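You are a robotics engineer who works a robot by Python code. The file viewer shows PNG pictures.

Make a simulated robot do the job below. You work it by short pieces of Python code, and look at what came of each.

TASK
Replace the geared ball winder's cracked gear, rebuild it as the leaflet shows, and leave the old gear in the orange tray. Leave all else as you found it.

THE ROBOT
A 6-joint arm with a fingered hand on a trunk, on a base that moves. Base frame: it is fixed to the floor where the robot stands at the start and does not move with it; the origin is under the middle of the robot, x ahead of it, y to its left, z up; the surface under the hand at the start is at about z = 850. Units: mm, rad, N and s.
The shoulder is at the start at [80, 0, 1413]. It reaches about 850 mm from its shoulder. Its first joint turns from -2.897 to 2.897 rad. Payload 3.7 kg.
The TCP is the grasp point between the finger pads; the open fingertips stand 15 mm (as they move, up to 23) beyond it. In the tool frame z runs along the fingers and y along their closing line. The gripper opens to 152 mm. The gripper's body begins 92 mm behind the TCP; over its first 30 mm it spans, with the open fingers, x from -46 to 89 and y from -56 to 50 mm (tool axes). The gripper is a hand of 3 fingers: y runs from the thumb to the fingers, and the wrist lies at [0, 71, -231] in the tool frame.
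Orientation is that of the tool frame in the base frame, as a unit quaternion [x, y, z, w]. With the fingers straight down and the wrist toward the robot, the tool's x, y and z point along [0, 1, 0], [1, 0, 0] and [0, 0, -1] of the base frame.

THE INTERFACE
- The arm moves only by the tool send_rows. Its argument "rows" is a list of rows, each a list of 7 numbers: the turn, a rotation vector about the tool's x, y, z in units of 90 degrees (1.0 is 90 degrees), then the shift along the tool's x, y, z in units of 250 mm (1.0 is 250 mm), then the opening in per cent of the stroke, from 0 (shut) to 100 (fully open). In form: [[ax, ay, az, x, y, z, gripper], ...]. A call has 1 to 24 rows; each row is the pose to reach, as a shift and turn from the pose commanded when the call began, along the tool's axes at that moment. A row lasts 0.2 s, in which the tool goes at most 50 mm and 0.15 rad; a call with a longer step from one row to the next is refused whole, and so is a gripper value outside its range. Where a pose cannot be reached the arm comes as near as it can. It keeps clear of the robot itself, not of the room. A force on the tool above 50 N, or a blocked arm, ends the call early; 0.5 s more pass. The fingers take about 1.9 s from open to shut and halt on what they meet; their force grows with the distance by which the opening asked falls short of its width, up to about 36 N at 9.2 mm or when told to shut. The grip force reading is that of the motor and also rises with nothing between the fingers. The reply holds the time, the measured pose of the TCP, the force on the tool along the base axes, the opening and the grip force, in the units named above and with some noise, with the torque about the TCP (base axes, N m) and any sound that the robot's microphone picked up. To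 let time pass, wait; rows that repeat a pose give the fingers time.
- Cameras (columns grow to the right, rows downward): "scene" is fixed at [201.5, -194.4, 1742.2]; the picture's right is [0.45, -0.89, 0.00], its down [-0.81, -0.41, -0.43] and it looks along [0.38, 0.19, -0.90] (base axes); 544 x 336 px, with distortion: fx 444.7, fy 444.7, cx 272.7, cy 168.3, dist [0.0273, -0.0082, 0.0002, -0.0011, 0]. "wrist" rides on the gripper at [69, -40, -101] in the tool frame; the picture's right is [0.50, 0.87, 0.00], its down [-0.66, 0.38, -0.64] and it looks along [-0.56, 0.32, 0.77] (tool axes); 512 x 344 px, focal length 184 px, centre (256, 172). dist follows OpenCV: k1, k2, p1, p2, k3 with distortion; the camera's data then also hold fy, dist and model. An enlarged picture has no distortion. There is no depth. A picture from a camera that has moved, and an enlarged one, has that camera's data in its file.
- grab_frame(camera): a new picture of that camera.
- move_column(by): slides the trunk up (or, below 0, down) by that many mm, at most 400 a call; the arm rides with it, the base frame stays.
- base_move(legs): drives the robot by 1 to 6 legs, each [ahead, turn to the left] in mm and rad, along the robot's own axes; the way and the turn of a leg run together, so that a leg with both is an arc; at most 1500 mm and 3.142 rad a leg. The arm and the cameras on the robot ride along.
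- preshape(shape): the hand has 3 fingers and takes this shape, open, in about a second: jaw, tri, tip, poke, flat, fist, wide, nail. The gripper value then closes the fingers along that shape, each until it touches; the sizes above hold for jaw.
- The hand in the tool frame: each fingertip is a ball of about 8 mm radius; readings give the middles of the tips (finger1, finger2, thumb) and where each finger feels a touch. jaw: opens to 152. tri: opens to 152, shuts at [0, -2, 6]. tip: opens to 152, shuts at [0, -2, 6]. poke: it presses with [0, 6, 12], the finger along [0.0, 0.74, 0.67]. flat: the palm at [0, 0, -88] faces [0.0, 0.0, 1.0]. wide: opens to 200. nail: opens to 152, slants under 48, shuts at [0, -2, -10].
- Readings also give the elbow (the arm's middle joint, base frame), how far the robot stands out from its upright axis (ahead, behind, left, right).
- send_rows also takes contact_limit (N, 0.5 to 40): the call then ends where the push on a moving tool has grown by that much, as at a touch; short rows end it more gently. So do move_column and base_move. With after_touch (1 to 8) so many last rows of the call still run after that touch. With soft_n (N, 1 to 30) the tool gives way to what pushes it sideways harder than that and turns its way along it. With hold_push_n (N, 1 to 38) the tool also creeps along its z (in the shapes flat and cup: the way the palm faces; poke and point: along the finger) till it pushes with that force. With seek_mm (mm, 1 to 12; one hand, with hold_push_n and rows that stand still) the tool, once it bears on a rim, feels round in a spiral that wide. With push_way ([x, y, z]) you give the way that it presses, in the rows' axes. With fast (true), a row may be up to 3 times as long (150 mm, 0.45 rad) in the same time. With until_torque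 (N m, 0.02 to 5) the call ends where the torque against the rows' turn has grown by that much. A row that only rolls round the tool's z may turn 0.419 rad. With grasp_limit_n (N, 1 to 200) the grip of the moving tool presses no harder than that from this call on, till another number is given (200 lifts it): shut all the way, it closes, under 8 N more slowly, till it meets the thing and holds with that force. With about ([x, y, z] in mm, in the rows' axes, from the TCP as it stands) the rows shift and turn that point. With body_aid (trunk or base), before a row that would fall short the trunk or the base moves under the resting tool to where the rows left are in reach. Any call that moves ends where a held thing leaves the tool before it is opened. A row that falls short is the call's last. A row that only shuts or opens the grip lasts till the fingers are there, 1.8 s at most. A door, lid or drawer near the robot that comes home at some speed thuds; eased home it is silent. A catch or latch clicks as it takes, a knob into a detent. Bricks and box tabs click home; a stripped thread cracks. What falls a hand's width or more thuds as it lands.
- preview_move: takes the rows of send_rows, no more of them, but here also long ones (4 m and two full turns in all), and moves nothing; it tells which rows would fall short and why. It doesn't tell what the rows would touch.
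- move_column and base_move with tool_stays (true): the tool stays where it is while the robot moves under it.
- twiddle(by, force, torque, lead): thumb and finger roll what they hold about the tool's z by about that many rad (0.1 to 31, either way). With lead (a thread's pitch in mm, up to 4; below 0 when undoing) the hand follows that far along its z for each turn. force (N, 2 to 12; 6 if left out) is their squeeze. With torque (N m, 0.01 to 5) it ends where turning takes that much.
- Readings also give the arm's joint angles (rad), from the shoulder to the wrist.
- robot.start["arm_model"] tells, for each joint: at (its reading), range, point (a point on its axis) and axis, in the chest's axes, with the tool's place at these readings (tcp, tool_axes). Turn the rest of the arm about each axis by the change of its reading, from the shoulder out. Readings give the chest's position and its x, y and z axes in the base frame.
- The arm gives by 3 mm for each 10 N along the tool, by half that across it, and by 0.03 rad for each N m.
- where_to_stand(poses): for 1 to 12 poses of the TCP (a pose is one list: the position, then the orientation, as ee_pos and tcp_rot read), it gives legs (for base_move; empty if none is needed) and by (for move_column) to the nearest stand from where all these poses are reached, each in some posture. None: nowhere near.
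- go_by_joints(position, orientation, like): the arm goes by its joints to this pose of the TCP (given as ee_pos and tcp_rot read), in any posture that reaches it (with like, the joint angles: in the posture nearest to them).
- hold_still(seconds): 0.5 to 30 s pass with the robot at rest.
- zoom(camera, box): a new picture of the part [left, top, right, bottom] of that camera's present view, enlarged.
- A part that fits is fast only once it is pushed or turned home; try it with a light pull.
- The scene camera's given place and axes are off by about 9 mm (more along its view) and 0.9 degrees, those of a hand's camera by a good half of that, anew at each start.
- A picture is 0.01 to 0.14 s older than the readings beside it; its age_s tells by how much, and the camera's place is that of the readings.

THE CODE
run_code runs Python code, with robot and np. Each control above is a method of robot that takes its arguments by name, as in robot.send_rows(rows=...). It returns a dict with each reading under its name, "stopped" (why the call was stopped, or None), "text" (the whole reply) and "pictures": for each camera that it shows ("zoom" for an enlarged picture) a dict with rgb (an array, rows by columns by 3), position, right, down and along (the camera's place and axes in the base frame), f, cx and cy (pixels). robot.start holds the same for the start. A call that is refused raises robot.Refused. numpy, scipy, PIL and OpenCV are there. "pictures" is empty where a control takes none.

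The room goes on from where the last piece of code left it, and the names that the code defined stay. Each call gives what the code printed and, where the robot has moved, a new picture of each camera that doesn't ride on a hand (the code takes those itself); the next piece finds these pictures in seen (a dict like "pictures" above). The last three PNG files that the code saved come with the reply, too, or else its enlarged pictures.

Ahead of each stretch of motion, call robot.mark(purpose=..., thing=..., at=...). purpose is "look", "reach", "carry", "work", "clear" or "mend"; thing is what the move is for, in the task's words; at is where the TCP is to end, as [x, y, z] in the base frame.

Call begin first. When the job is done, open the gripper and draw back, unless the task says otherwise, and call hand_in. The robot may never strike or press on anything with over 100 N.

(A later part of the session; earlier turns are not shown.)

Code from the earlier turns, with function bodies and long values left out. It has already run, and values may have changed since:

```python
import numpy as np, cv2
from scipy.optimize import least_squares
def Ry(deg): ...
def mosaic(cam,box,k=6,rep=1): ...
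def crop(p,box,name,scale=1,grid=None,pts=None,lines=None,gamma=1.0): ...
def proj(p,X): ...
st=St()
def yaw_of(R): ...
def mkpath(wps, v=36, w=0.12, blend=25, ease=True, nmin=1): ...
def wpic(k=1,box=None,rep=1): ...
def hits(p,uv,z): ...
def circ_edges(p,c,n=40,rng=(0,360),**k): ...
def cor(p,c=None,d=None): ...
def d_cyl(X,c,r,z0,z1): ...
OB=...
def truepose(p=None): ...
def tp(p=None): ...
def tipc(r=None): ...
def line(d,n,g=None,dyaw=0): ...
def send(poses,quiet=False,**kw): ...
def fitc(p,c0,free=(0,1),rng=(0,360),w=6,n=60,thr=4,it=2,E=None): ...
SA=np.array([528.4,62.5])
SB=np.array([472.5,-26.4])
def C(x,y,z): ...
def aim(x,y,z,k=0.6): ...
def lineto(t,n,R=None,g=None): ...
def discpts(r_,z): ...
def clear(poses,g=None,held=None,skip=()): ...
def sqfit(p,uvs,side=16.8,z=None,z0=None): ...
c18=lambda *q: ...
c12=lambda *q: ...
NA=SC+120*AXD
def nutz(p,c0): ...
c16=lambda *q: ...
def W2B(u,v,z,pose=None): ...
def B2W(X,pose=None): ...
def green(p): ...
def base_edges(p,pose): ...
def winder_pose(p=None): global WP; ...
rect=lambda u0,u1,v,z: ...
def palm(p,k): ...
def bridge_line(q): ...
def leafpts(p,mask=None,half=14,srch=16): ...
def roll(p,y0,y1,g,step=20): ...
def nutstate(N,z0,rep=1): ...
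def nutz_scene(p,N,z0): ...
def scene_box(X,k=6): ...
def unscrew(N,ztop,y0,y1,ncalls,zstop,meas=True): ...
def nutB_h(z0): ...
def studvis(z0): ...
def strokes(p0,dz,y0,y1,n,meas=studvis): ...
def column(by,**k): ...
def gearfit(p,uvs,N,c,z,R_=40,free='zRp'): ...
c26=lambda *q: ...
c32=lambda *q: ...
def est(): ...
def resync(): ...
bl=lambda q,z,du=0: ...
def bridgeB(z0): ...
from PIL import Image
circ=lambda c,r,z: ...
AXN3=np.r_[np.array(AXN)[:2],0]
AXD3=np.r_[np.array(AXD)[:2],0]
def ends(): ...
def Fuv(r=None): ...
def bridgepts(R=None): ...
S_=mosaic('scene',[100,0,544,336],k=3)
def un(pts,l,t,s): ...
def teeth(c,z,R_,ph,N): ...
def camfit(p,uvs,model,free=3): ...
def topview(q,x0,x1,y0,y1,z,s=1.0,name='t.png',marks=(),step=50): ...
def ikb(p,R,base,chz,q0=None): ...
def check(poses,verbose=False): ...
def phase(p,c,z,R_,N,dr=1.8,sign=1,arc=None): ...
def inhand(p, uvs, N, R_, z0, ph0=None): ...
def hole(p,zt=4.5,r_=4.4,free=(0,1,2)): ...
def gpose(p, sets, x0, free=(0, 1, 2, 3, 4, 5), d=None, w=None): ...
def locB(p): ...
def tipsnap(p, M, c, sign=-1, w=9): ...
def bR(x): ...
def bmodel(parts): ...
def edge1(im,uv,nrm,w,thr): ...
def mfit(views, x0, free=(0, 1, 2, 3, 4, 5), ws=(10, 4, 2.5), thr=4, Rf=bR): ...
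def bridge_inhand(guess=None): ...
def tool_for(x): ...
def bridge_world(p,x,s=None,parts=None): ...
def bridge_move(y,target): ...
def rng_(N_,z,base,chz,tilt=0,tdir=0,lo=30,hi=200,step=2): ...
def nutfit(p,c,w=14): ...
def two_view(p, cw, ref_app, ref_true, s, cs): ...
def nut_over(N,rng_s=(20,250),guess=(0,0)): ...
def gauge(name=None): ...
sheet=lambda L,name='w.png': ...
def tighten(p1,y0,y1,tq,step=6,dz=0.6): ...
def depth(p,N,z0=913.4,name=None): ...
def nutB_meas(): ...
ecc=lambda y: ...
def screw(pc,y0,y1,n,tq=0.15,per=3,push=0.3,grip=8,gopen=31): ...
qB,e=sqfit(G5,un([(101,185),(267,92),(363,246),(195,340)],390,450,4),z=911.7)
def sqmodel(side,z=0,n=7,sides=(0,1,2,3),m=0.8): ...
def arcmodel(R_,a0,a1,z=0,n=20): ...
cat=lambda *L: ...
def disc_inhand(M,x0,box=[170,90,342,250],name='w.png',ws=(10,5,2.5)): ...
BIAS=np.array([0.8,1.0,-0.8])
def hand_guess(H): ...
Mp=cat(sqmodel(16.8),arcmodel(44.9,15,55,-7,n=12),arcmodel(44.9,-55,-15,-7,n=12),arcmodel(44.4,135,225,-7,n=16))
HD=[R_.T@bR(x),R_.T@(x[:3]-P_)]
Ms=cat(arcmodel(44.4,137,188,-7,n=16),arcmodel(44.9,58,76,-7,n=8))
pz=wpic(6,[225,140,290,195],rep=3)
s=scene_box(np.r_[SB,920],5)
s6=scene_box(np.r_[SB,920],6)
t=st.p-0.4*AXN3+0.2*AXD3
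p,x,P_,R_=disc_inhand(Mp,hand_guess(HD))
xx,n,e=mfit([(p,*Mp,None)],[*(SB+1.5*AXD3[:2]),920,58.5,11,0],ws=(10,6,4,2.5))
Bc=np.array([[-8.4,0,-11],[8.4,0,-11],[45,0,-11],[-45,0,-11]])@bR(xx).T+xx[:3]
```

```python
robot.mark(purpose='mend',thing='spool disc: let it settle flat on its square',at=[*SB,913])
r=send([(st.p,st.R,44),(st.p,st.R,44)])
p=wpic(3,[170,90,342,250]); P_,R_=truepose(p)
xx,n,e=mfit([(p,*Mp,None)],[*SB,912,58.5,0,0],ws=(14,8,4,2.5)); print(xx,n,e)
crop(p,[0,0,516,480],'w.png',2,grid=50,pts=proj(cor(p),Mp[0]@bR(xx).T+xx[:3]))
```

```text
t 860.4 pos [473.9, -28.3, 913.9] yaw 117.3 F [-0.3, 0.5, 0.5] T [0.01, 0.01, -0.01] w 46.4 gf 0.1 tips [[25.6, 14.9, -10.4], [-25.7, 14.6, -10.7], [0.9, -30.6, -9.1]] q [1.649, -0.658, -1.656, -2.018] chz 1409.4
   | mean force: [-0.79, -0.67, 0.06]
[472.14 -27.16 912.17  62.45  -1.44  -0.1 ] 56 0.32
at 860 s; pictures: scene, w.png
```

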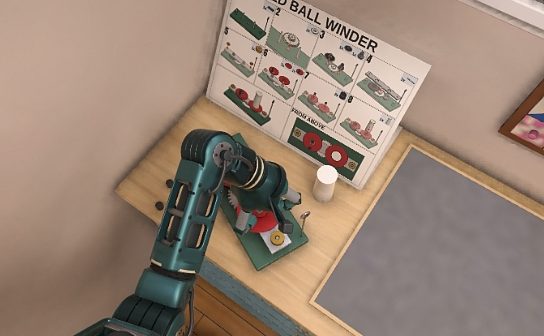

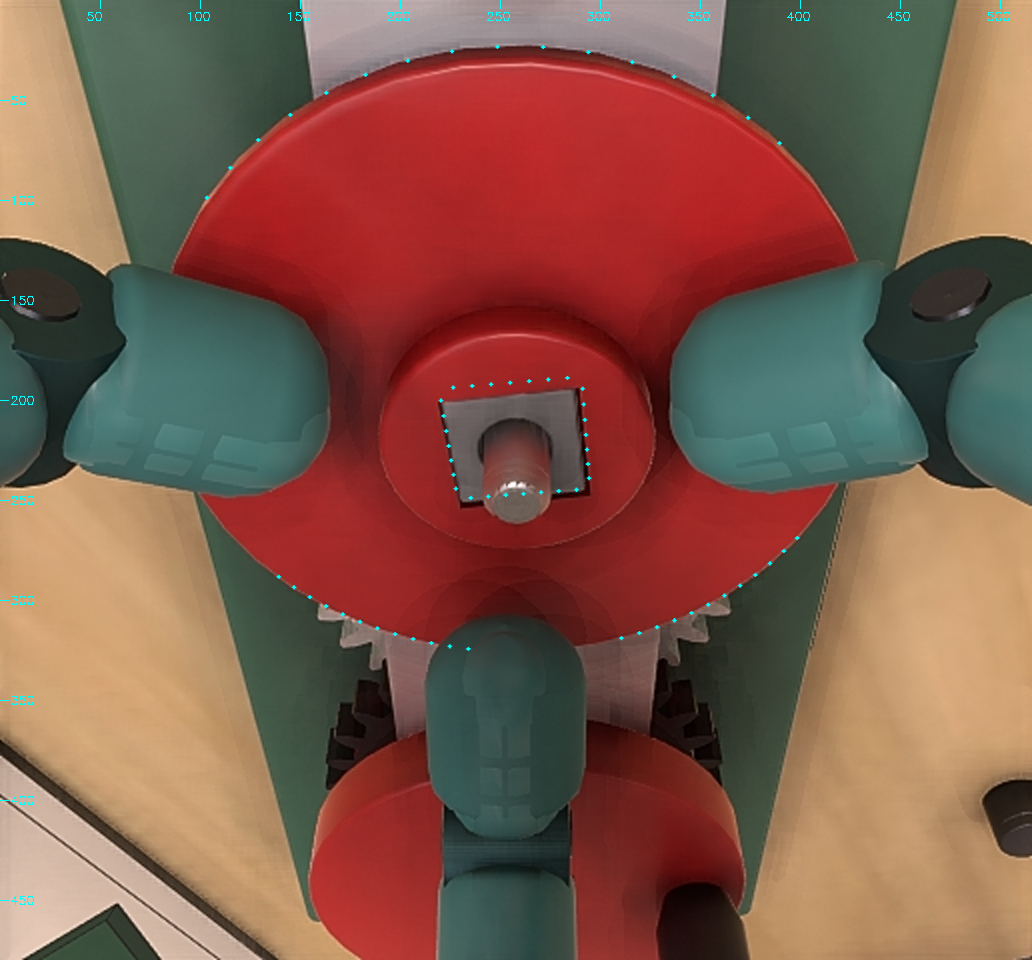

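```python
q=cor(S_); CP=[]
for c_ in ((453.4,180.1),(402,172.5)):
    c1,n,e=fitc(S_,[*c_,863.2,7.8],free=(0,1),w=6,thr=3,n=40,rng=(-30,130)); print(c1,n,e); CP.append(c1[:2])
OB['spoolW']=lambda X:np.minimum(d_cyl(X,SB,45,900,905),d_cyl(X,SB,17,900,912))
robot.mark(purpose='reach',thing='first black cap',at=[*CP[0],866])
st.R=truepose()[1].copy(); resync()
ps=mkpath([(st.p+[0,0,45],None,44),(C(440,95,975),155,70)],v=34,blend=20); check(ps); clear(ps)
r=send(ps,quiet=True)
r=robot.preshape(shape='tip'); st.r=r; st.g=152
ps=mkpath([(C(*CP[0],935),165,30),(C(*CP[0],886),165,30)],v=18,blend=15); ps=[(a_,b_,30) for a_,b_,c_ in ps]; check(ps)
dense=[(a_,b_,max(30,152-16*(i+0.0))) for i,(a_,b_,c_) in enumerate(ps)]; clear(dense)
```

```text
[453.29 181.03 863.2    7.8 ] 17 0.035757693006940254
[400.96 172.42 863.2    7.8 ] 17 0.05247486852407322
rows 9 ik err 0.0 q5min -1.77 q6min -2.43 q3min 1.69
clear {'guide': 34, 'shaftB': 8, 'shaftA': 44, 'nutB': 38, 'crank': 22, 'spoolW': -1}
rows 10 ik err 0.0 q5min -1.67 q6min -2.42 q3min 1.51
clear {'wall': 17, 'shaftA': 36, 'crank': 9}
at 863 s; pictures: scene
```

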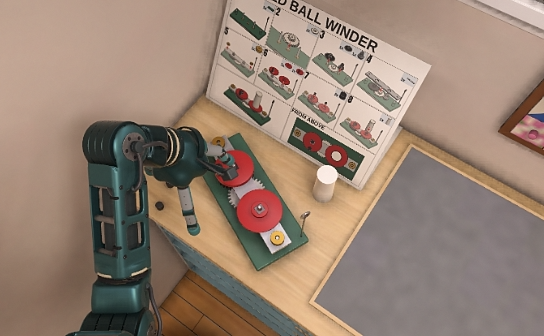

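```python
import inspect
sc=mosaic('scene',[100,60,400,320],k=3)
Image.fromarray(sc['rgb']).save('s.png')
print(CP)
```

```text
[array([453.29, 181.03]), array([400.96, 172.42])]
at 863 s; pictures: s.png
```

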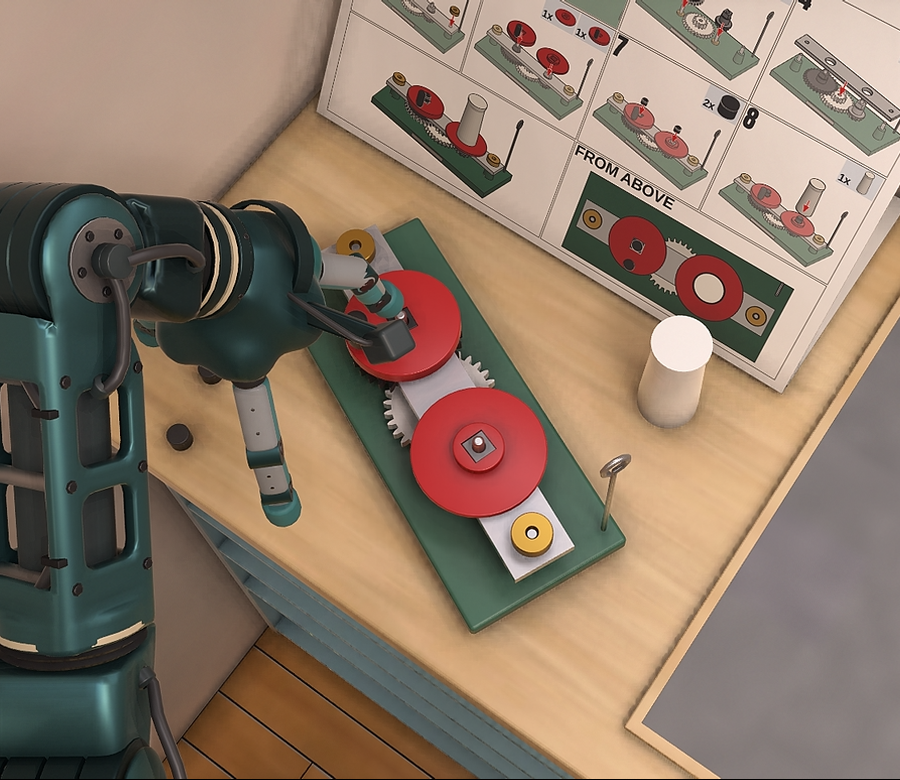

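```python
robot.mark(purpose='reach',thing='first black cap',at=[453.3,181.0,866])
r=send(ps)
w1=wpic(k=3,box=[150,60,360,230]); tp(w1); print(tipc())
q=cor(w1)
crop(w1,[0,0,630,510],'w.png',scale=1.6,lines=[proj(q,circ(CP[0],8,863.7)),proj(q,circ(CP[0],8,850.5))])
```

```text
t 866.0 pos [452.1, 180.4, 885.4] yaw 164.7 F [-0.6, 0.4, 0.3] T [0.01, -0.02, 0.01] w 31.7 gf 0.1 tips [[17.7, 10.2, 5.1], [-17.3, 9.7, 5.2], [0.1, -23.6, 4.8]] q [1.496, -0.553, -1.344, -2.236] chz 1409.4
true [452.95 181.01 883.05] yaw 164.85 z-axis [ 0.25 -0.35] true-cmd [ 0.46  0.99 -3.75] true-ee [ 0.85  0.61 -2.35]
(array([ 0.37, -2.26]), np.float64(13.341110590041914))
at 866 s; pictures: scene, w.png
```

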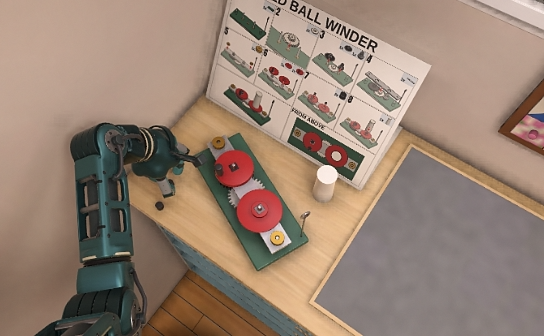

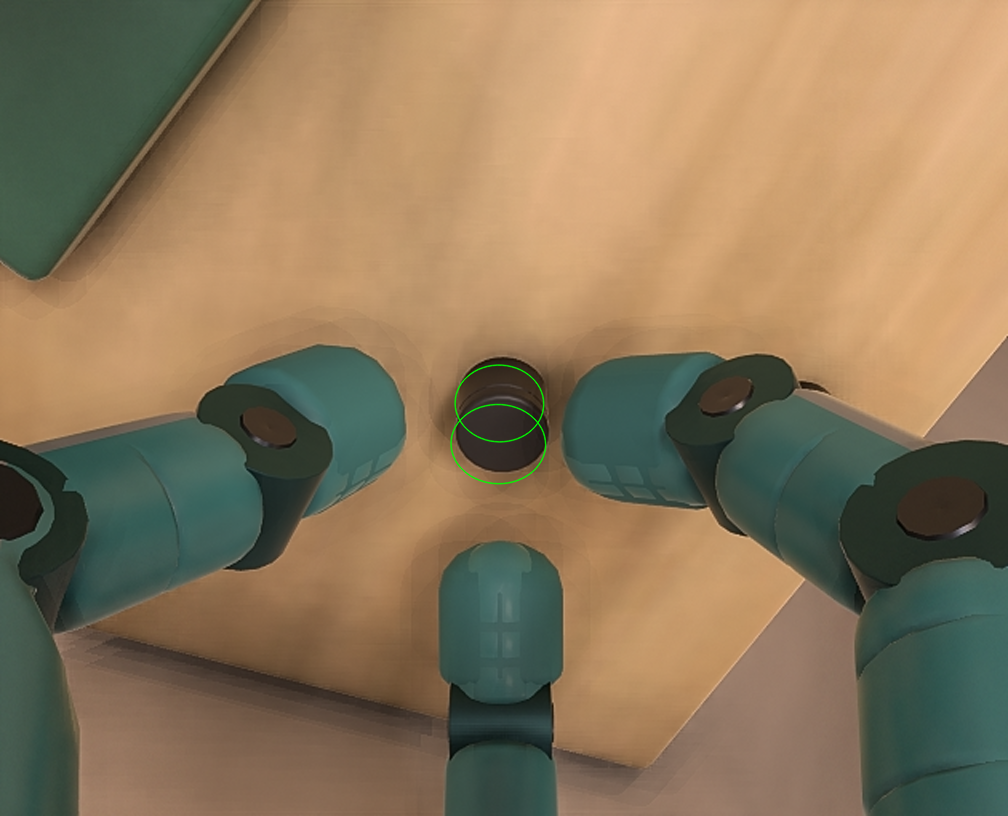

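```python
w1=wpic(k=6,box=[215,120,300,177],rep=2); P,R=tp(w1)
q=cor(w1)
print(w1['rgb'].shape)
c,n,e=fitc(w1,[CP[0][0]+0.5,CP[0][1]-2,863.7,8],free=(0,1),rng=(0,360),w=8)
print(c,n,e)
crop(w1,[150,0,400,342],'w.png',scale=3,lines=[proj(q,circ(c,8,863.7)),proj(q,circ(c,8,850.7))],gamma=0.6,grid=20)
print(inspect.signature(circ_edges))
```

```text
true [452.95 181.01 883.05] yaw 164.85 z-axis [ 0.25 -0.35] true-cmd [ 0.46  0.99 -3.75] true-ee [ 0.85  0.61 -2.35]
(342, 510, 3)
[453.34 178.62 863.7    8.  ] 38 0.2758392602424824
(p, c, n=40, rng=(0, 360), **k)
at 866 s; pictures: w.png
```

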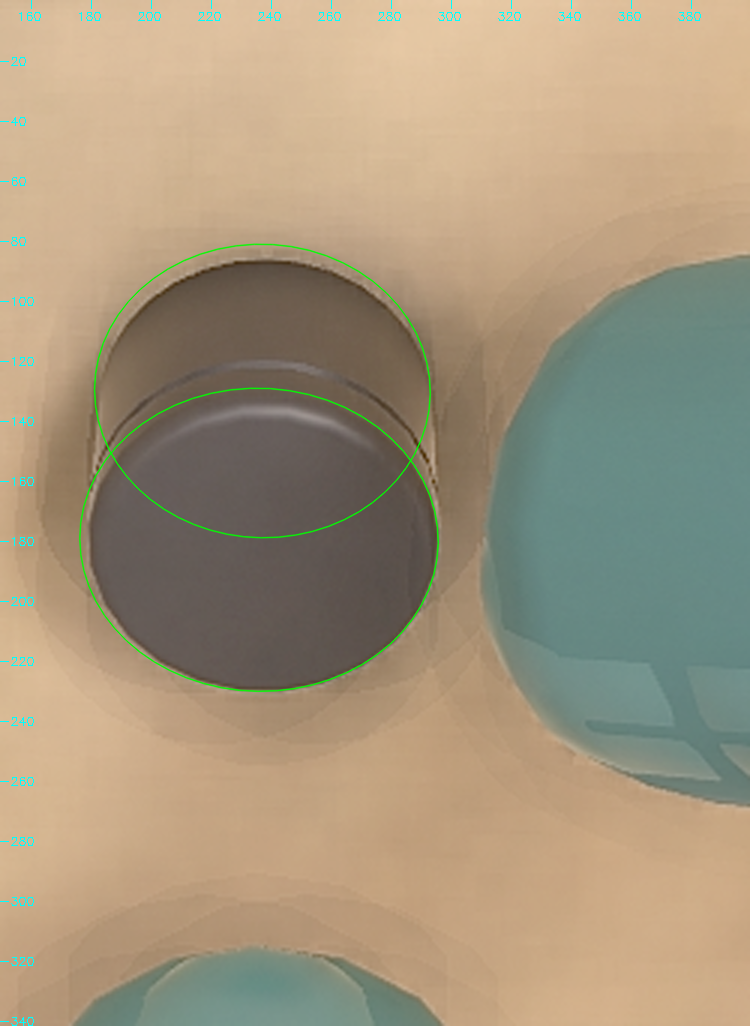

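```python
t=st.p+[-0.3,-0.4,0]; t[2]=867.3
ps=lineto(t+[0,0,4],3)+[(t+[0,0,2],st.R,st.g),(t,st.R,st.g),(t,st.R,st.g)]
r=send(ps,contact_limit=3)
w1=wpic(k=6,box=[215,135,300,192],rep=1); P,R=tp(w1); q=cor(w1)
crop(w1,[50,0,460,342],'w.png',scale=2.4,lines=[proj(q,circ(CP[0],8,863.7)),proj(q,circ(CP[0],8,850.7))],gamma=0.7,grid=20)
```

```text
t 867.4 pos [451.1, 179.7, 865.3] yaw 165.2 F [-0.5, -1.0, 3.0] T [-0.03, 0.02, -0.01] w 29.2 gf 0.0 tips [[19.6, 11.0, 6.0], [-20.0, 11.5, 6.3], [0.0, -23.5, 5.6]] q [1.443, -0.559, -1.283, -2.208] chz 1409.5
   | touch: [-, [-16.6, 13.2, 15.4], [-2.5, -25.3, 16.7]]
true [449.73 180.4  863.83] yaw 165.15 z-axis [ 0.19 -0.29] true-cmd [-2.46  0.77 -3.47] true-ee [-1.37  0.7  -1.47]
at 867 s; pictures: scene, w.png
```

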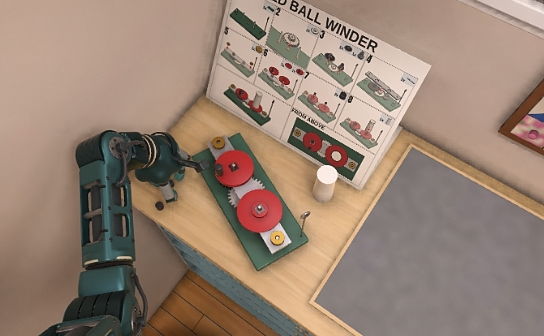

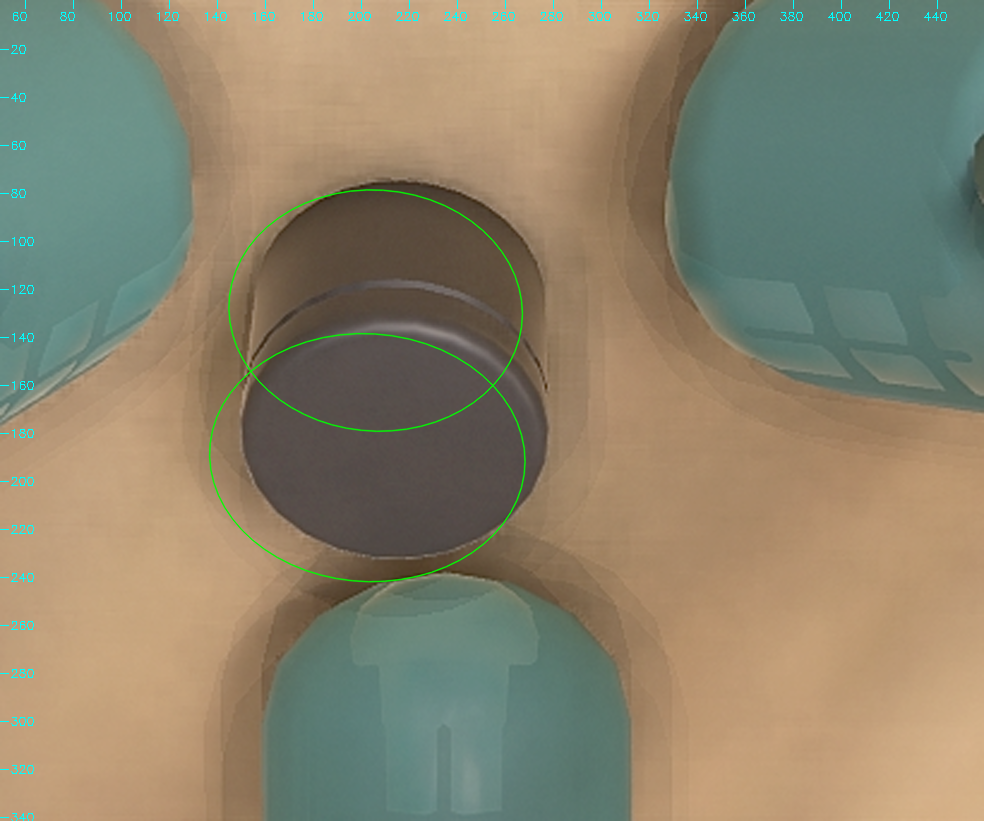

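```python
c,n,e=fitc(w1,[452,179,863.0,7.8],free=(0,1),rng=(0,360),w=10); print(c,n,e,'tool',(c[:3]-P)@R)
t=st.p+[0.8,0,1.5]
r=send([(t,st.R,st.g),(t,st.R,24),(t,st.R,0),(t,st.R,0),(t,st.R,0)],grasp_limit_n=7)
w1=wpic(k=6,box=[215,135,300,192],rep=1); P,R=tp(w1); q=cor(w1)
crop(w1,[50,0,460,342],'w.png',scale=2.4,gamma=0.7,grid=20)
```

```text
[452.21 179.73 863.     7.8 ] 47 0.36250359062222676 tool [ 0.   -2.57  0.85]
t 869.5 pos [450.5, 180.6, 867.1] yaw 165.3 F [0.4, -1.0, -0.7] T [-0.02, -0.01, 0.04] w 12.6 gf 7.4 tips [[11.9, 7.0, 6.3], [-13.2, 7.4, 4.7], [-0.5, -12.3, 6.0]] q [1.445, -0.557, -1.29, -2.213] chz 1409.4
   | mean force: [0.17, -0.08, 0.14]
   | touch: [[5.9, 4.0, 5.5], [-8.3, 5.5, 5.4], [-0.8, -7.5, 6.1]]
true [451.99 179.91 867.27] yaw 165.22 z-axis [ 0.17 -0.27] true-cmd [-1.    0.28 -1.53] true-ee [ 1.49 -0.69  0.17]
at 870 s; pictures: scene, w.png
```

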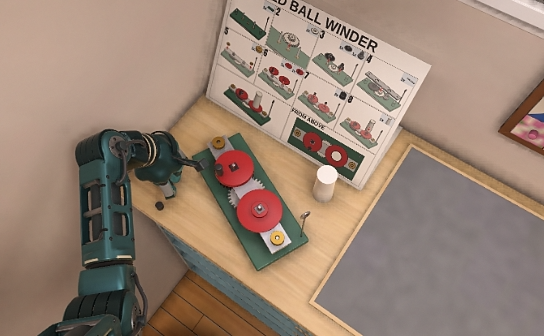

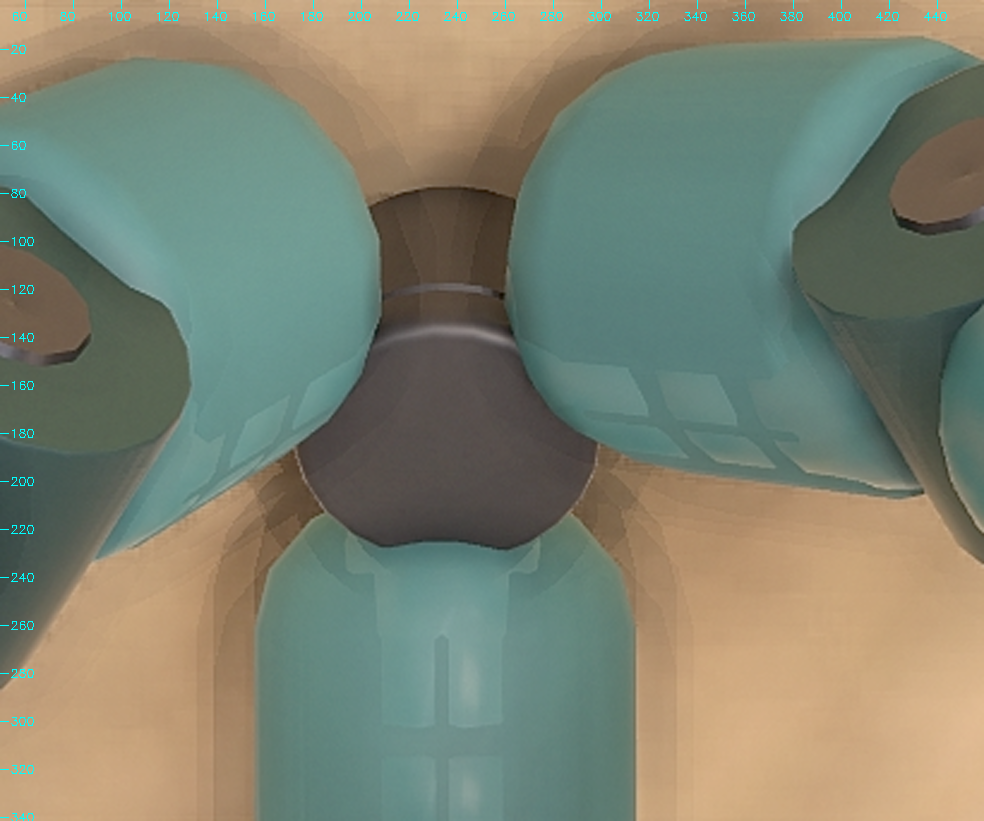

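```python
wc0=w1
c,n,e=fitc(w1,[452.0,180,851,7.8],free=(0,1),rng=(262,308),w=8); print(c,n,e,'tool',(c[:3]-P)@R)
c2,n,e=fitc(w1,[452.0,180,863.2,7.8],free=(0,1),rng=[(20,60),(150,190)],w=8); print(c2,n,e,'tool',(c2[:3]-P)@R)
crop(w1,[130,40,350,262],'w.png',scale=4,gamma=0.7,grid=20,lines=[proj(q,circ(c,7.8,851)),proj(q,circ(c2,7.8,863.2))])
ps=line([0,0,8],2)
old=(st.p.copy(),st.R.copy())
held=np.array([[7.8*np.cos(t),7.8*np.sin(t),z] for t in np.linspace(0,6.28,12) for z in (3,16)])
ps=mkpath([(st.p+[0,0,25],None,0),(C(470,150,968),160,0),(C(515,80,968),150,0),(C(528.4,62.3,958),148,0),(C(528.4,62.3,942),148,0)],v=30,blend=18)
check(ps); clear(ps,g=13,held=held)
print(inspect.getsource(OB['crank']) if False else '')
for p_ in ps: print(p_[0]+BIAS)
```

```text
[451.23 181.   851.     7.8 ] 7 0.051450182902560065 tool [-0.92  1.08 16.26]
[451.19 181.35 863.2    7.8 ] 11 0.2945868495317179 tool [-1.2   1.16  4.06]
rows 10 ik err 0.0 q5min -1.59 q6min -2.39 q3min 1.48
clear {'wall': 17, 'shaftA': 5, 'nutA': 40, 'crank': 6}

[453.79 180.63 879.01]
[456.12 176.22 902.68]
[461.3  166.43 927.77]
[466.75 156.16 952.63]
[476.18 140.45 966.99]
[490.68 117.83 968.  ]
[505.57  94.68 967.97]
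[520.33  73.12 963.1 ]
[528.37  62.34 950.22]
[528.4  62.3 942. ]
at 870 s; pictures: w.png
```

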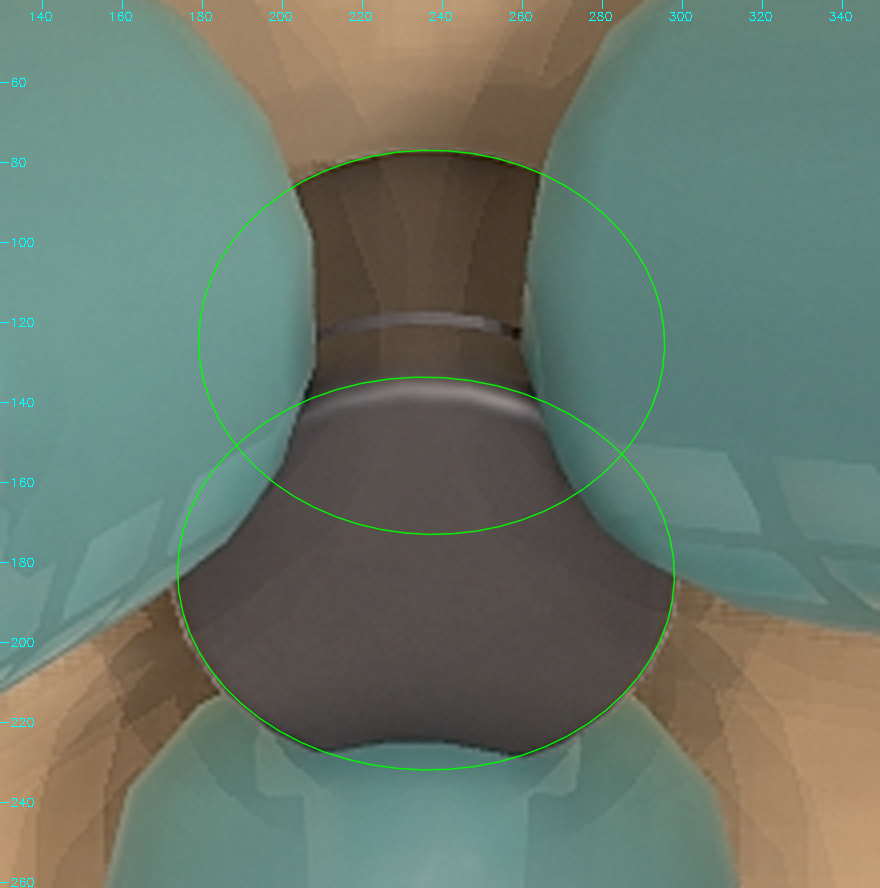

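```python
robot.mark(purpose='carry',thing='first black cap',at=[528.4,62.3,928])
off=Ry(148)@np.array([-0.6,0.9,0]); print(off)
tA=np.array([528.4,62.3,0])-off
ps=[(st.p+[0,0,3],st.R,0)]+mkpath([(st.p+[0,0,25],None,0),(C(470,150,968),160,0),(C(515,80,968),150,0),(C(tA[0],tA[1],958),148,0),(C(tA[0],tA[1],943),148,0)],v=28,blend=18)
ps.append(ps[-1])
r=send(ps,grasp_limit_n=11)
w1=wpic(k=6,box=[215,120,300,192],rep=2); P,R=tp(w1); q=cor(w1)
crop(w1,[50,0,460,432],'w.png',scale=2.2,gamma=0.7,grid=20,lines=[proj(q,circ(SA,4,912)),proj(q,circ(SA,4,919))])
s1=scene_box([528.4,62.3,925]); Image.fromarray(s1['rgb']).resize((1088,672),Image.BICUBIC).save('s.png')
```

```text
[-0.45  0.99  0.  ]
t 872.4 pos [526.8, 62.3, 941.7] yaw 148.2 F [-0.5, -0.6, 0.4] T [0.0, -0.01, 0.0] w 12.9 gf 11.3 tips [[10.4, 5.6, 6.0], [-13.2, 7.4, 4.7], [-0.2, -12.0, 4.8]] q [1.543, -0.529, -1.466, -2.334] chz 1409.4
   | touch: [[6.5, 3.7, 4.6], [-7.9, 5.0, 5.4], [-1.2, -6.7, 5.6]]
true [527.41  62.29 940.09] yaw 148.20 z-axis [ 0.23 -0.16] true-cmd [-0.63  1.97 -3.71] true-ee [ 0.61 -0.01 -1.61]
at 872 s; pictures: scene, w.png, s.png
```

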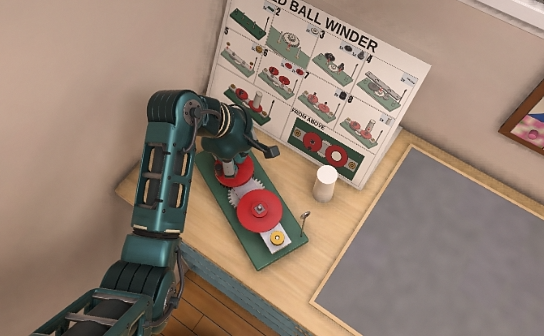

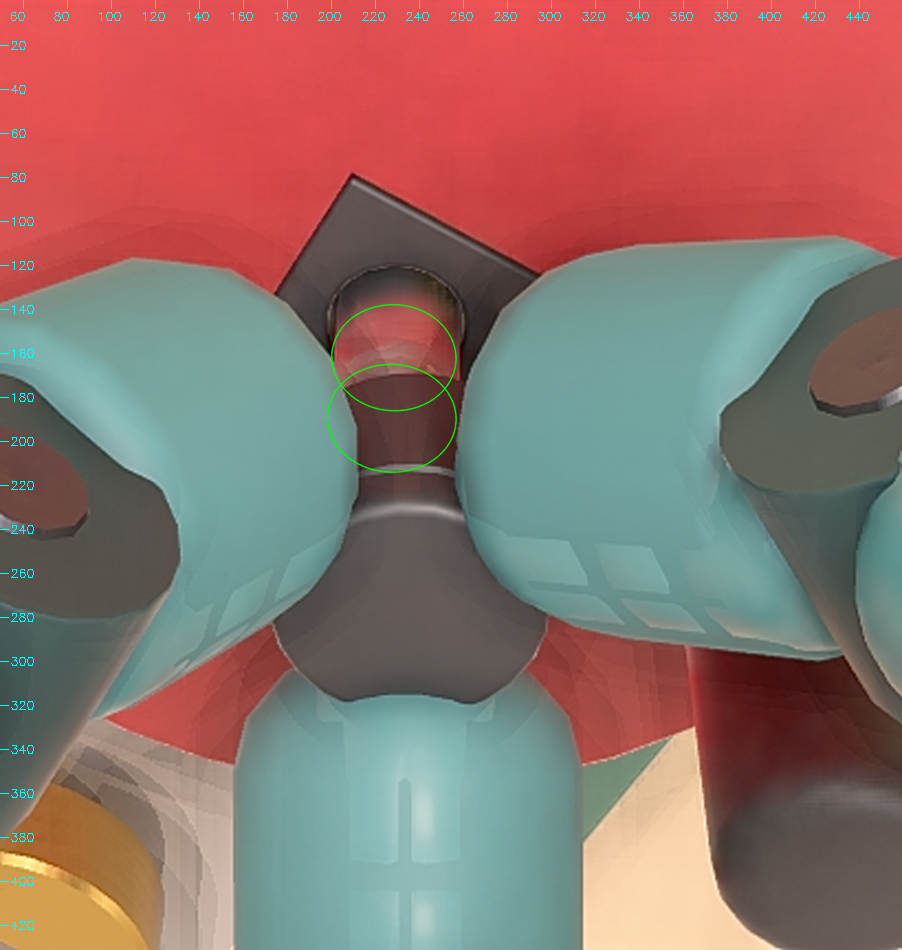

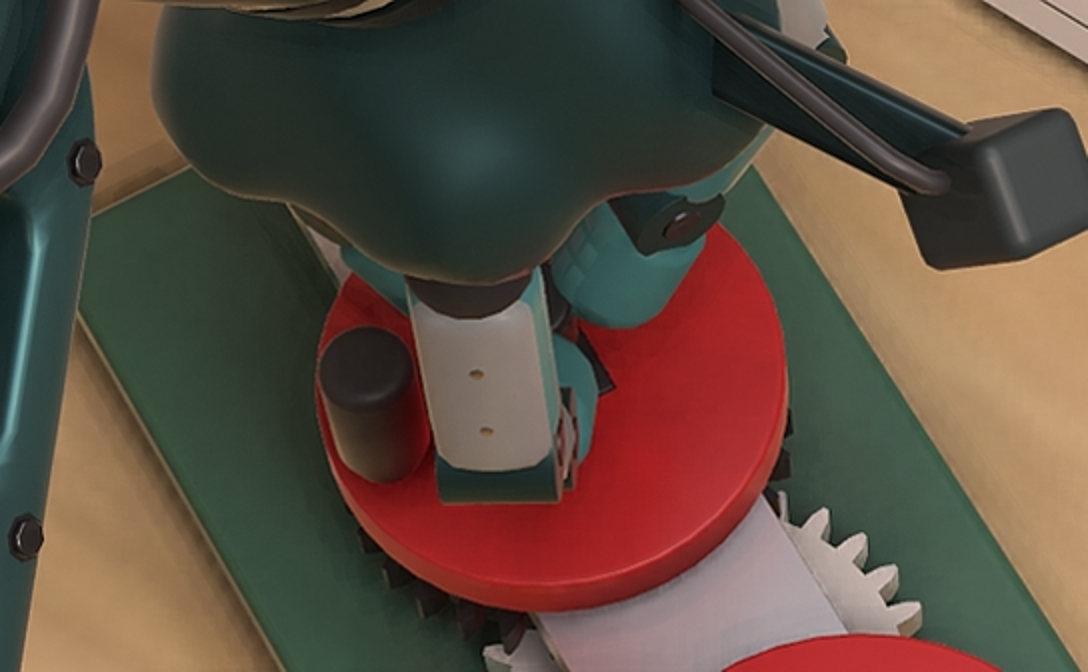

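```python
w2=wpic(k=3,box=[120,20,400,280]); q2=cor(w2)
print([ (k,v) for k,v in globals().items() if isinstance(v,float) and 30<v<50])
crop(w2,[0,0,840,780],'w.png',scale=1.2,lines=[proj(q2,circ(SA,40,912)),proj(q2,circ(NA,4.35,913.3)),proj(q2,circ(SB,42,905))])
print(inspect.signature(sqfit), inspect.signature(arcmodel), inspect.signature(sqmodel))
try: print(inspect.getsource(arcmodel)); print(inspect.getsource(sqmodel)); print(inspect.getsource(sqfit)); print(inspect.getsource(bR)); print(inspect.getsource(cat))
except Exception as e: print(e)
```

```text
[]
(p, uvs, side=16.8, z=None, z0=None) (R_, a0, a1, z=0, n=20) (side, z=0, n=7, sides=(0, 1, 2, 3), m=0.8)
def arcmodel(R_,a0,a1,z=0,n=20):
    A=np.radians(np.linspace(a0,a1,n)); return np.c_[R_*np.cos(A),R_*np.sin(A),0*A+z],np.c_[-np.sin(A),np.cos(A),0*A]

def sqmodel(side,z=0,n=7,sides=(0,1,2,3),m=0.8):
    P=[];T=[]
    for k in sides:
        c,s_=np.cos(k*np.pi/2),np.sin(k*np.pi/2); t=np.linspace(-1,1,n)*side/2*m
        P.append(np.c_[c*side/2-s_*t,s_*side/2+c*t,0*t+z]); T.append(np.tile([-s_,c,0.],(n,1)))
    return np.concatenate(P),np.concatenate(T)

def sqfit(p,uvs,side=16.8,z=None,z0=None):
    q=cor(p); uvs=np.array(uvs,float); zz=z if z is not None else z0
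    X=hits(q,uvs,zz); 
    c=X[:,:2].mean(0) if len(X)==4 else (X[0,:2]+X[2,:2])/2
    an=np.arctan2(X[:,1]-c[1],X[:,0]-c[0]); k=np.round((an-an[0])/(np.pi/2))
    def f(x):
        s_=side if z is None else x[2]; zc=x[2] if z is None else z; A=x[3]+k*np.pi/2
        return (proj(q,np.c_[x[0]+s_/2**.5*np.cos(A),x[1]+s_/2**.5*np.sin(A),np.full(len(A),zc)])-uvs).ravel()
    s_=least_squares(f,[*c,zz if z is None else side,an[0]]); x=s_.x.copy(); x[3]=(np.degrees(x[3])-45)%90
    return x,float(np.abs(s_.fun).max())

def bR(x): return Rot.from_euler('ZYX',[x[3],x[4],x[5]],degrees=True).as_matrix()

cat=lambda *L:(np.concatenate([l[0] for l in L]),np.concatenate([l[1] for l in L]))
at 872 s; pictures: w.png
```

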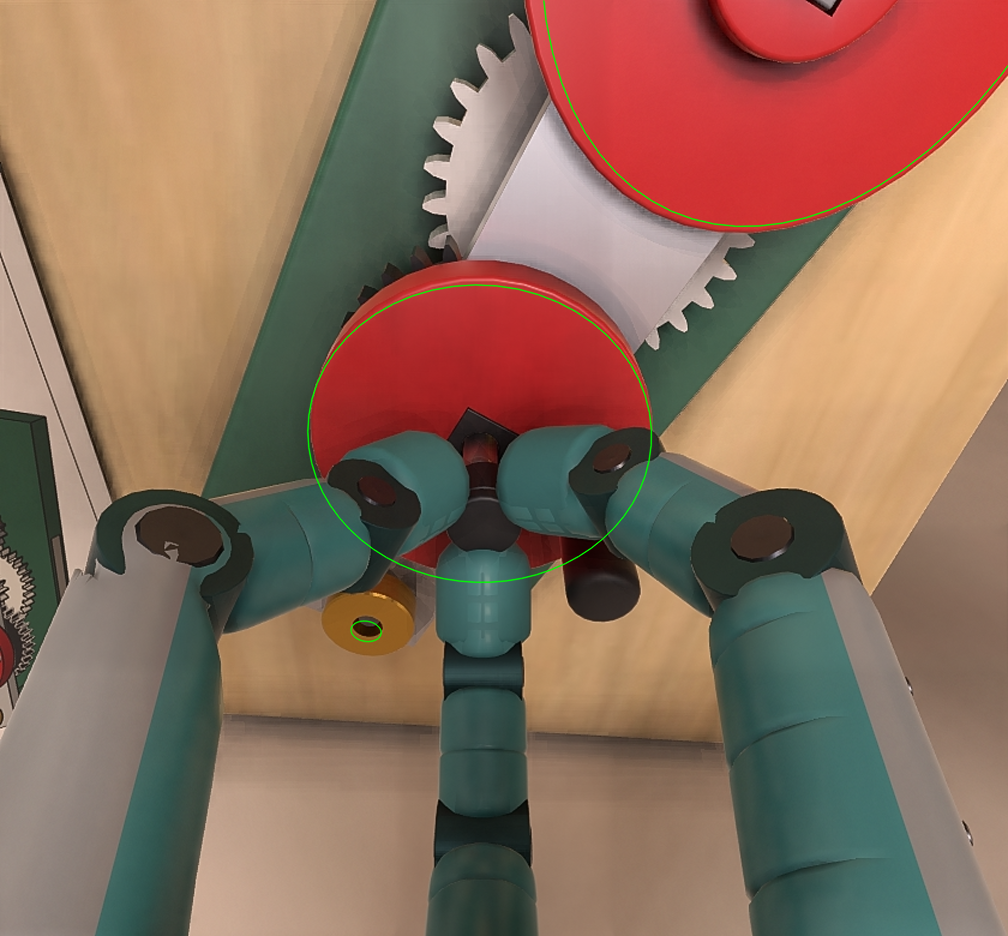

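```python
def wbox(X,k=6,rep=2):
    p0=cor(wpic()); uv=proj(p0,X)[0]; w_,h_=512/k,344/k
    return wpic(k=k,box=[uv[0]-w_/2,uv[1]-h_/2,uv[0]+w_/2,uv[1]+h_/2],rep=rep)
pn=wbox([*NA[:2],913.3]); pb=wbox([*SB[:2],912])
qn,qb=cor(pn),cor(pb)
cn,n,e=fitc(pn,[NA[0]-0.3,NA[1]-1.2,913.3,4.35],free=(0,1,3),w=8); print(cn,n,e)
crop(pn,[130,70,380,280],'a.png',scale=4,grid=20,lines=[proj(qn,circ(cn,cn[3],913.3))])
crop(pb,[0,0,510,342],'b.png',scale=2,grid=20,lines=[proj(qb,circ(SB,4,912)),proj(qb,circ(SB,2.4,920.8))])
```

```text
[563.52 117.77 913.3    4.32] 60 0.05282577782180899
at 872 s; pictures: a.png, b.png
```

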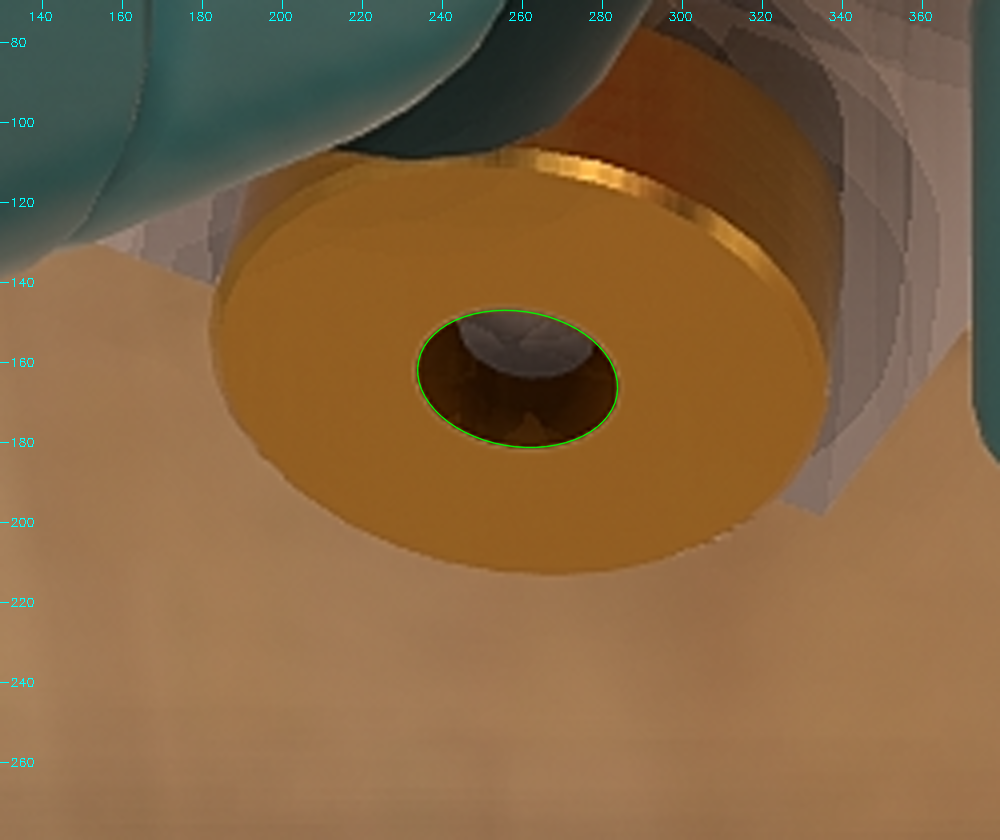

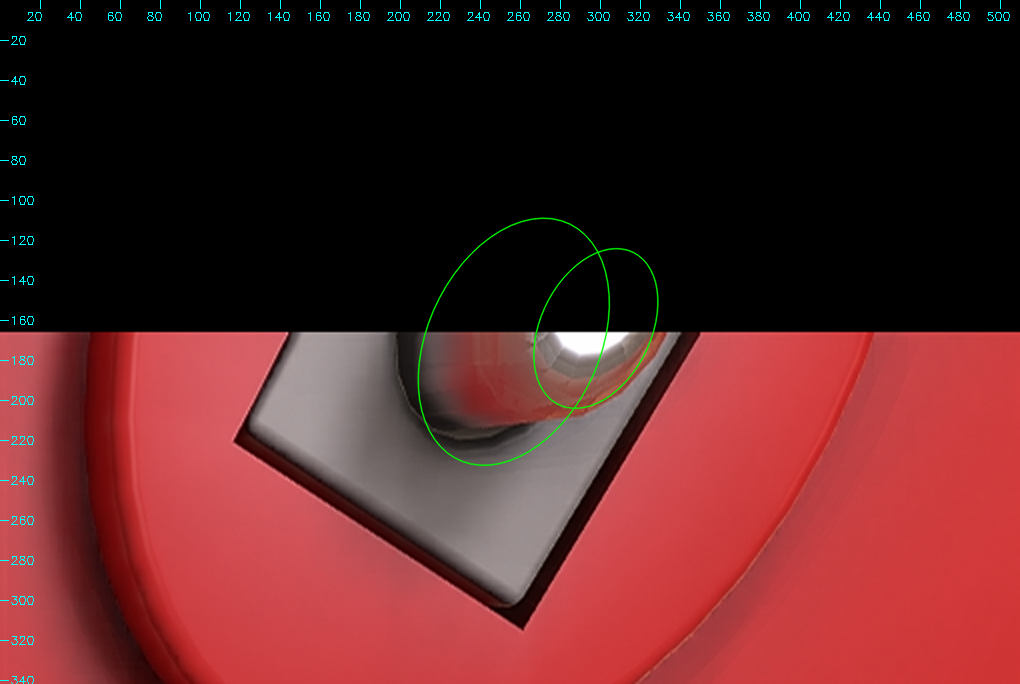

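```python
def camsolve(obs,q):
    # obs: list of (apparent xyz, true xy); returns camera shift d
    o=q['position']
    def f(d):
        return np.concatenate([ (o+d+(A_[:3]-o)*((A_[2]-o[2]-d[2])/(A_[2]-o[2])))[:2]-np.array(T_[:2]) for A_,T_ in obs])
    s_=least_squares(f,[0,0,0]); return s_.x,s_.fun
q=cor(w1)
ca,n,e=fitc(w1,[528.2,59.9,911.8,4.3],free=(0,1),rng=(190,350),w=5); print(ca,n,e)
Xb=hits(qb,un([(398,345),(412,402),(440,432),(475,438),(505,434)],0,0,2),911.8)
from scipy.optimize import least_squares
sb_=least_squares(lambda c:np.linalg.norm(Xb[:,:2]-c,axis=1)-4.3,SB[:2]); print(sb_.x,sb_.fun)
Xs=hits(qb,un([(246,428),(512,609)],0,0,2),911.3); dv=Xs[1]-Xs[0]; print(Xs,np.linalg.norm(dv)); nn=np.array([-dv[1],dv[0],0]); 
cb=[Xs.mean(0)+s*nn/2 for s in (1,-1)]; cb=min(cb,key=lambda c:np.linalg.norm(c[:2]-SB[:2])); print(cb)
d,res=camsolve([(cn,NA),(np.r_[sb_.x,911.8],(472.6,-26.8)),(ca,(528.4,62.2))],q); print('d',d,res)
P,R=truepose(w1); print('TCP',P+d)
qd=cor(w1,d=np.r_[d,0,0,0])
crop(w1,[150,60,330,330],'w.png',scale=3.6,gamma=0.7,grid=20,lines=[proj(q,circ(ca,4.3,911.8))])
# the cap in the hand
c,n,e=fitc(w1,[*(P+R@[-0.9,1.1,16.2]),7.8],free=(0,1),rng=(245,290),w=6); print('bottom',c,n,e,'tool',(c[:3]-P)@R)
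c2,n,e=fitc(w1,[*(P+R@[-1.2,1.1,4.06]),7.8],free=(0,1),rng=[(3,43),(133,173)],w=6); print('top',c2,n,e,'tool',(c2[:3]-P)@R)
print('cap bottom true',c[:3]+d)
```

```text
[528.15  60.24 911.8    4.3 ] 25 0.24823998477978315
[473.24 -27.59] [ 0.05 -0.03 -0.01 -0.05  0.07]
[[483.46 -24.1  911.3 ]
 [469.63 -17.19 911.3 ]] 15.459049095242463
[473.09 -27.56 911.3 ]
d [0.14 0.81 1.36] [-0.25  0.36  0.29 -0.04 -0.05 -0.32]
TCP [527.55  63.1  941.45]
bottom [527.05  63.83 923.89   7.8 ] 7 0.2089944810376636 tool [-1.12  1.2  16.2 ]
top [527.12  64.35 936.03   7.8 ] 12 0.13539376324930186 tool [-1.6   1.35  4.06]
cap bottom true [527.19  64.64 925.25]
at 872 s; pictures: w.png
```

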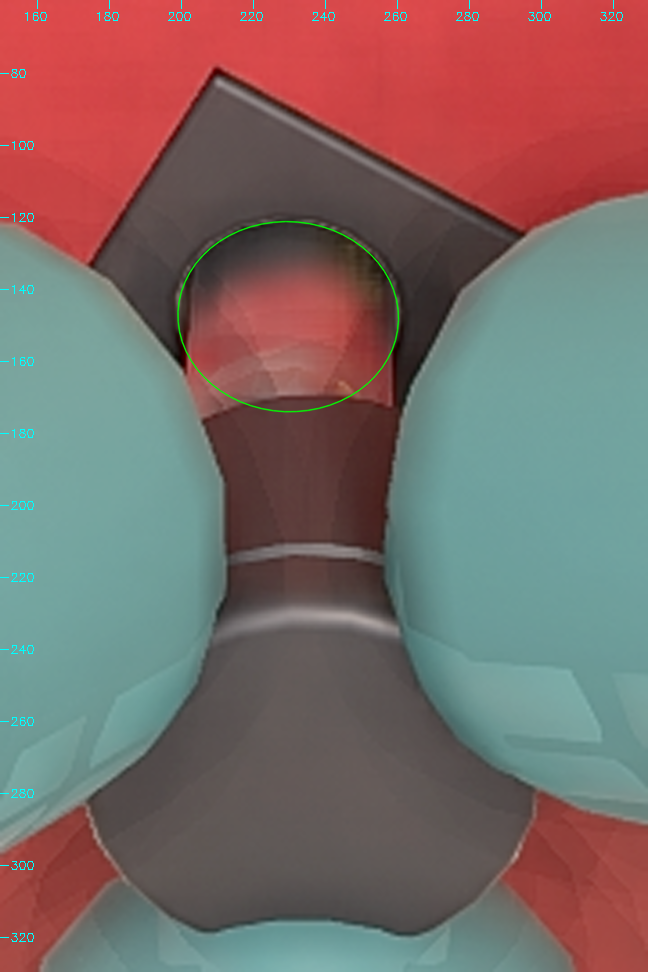

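```python
ps=line([0.9,-1.9,-2.5],2,g=0); ps+= [ps[-1]]
r=send(ps,contact_limit=3)
def capmeas(S,nut,zb=15.8,k=6):
    global w1,pn,P,R
    w1=wpic(k=6,box=[215,120,300,192],rep=2); P,R=tp(w1); q=cor(w1); yw=yaw_of(R)
    return q,yw
q,yw=capmeas(SA,NA)
pn=wbox([*NA[:2],913.3]); pb=wbox([*SB[:2],912]); qn,qb=cor(pn),cor(pb)
cn,n,e=fitc(pn,[NA[0]-0.3,NA[1]-1.2,913.3,4.35],free=(0,1,3),w=10); print(cn,n,e)
ca,n,e=fitc(w1,[528.2,61,911.8,4.3],free=(0,1),rng=(190,350),w=10); print(ca,n,e)
crop(w1,[150,60,330,330],'w.png',scale=3.6,gamma=0.7,grid=20,lines=[proj(q,circ(ca,4.3,911.8))])
crop(pb,[0,0,510,342],'b.png',scale=2,grid=20,lines=[proj(qb,circ(SB,4.3,911.8))])
```

```text
t 873.5 pos [527.8, 59.8, 938.5] yaw 148.2 F [1.2, -0.3, 0.4] T [0.03, -0.01, 0.01] w 12.9 gf 10.9 tips [[10.4, 5.6, 6.0], [-13.2, 7.4, 4.7], [-0.2, -12.0, 4.8]] q [1.539, -0.525, -1.456, -2.335] chz 1409.4
   | touch: [[5.7, 4.4, 5.2], [-7.7, 5.0, 4.3], [-1.4, -7.4, 5.2]]
true [527.91  59.81 938.46] yaw 148.18 z-axis [ 0.21 -0.25] true-cmd [-1.03  1.4  -2.84] true-ee [ 0.11  0.01 -0.04]
[564.13 118.53 913.3    4.35] 60 0.05279379383299446
[528.53  60.73 911.8    4.3 ] 24 0.27248500164017864
at 873 s; pictures: scene, w.png, b.png
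```

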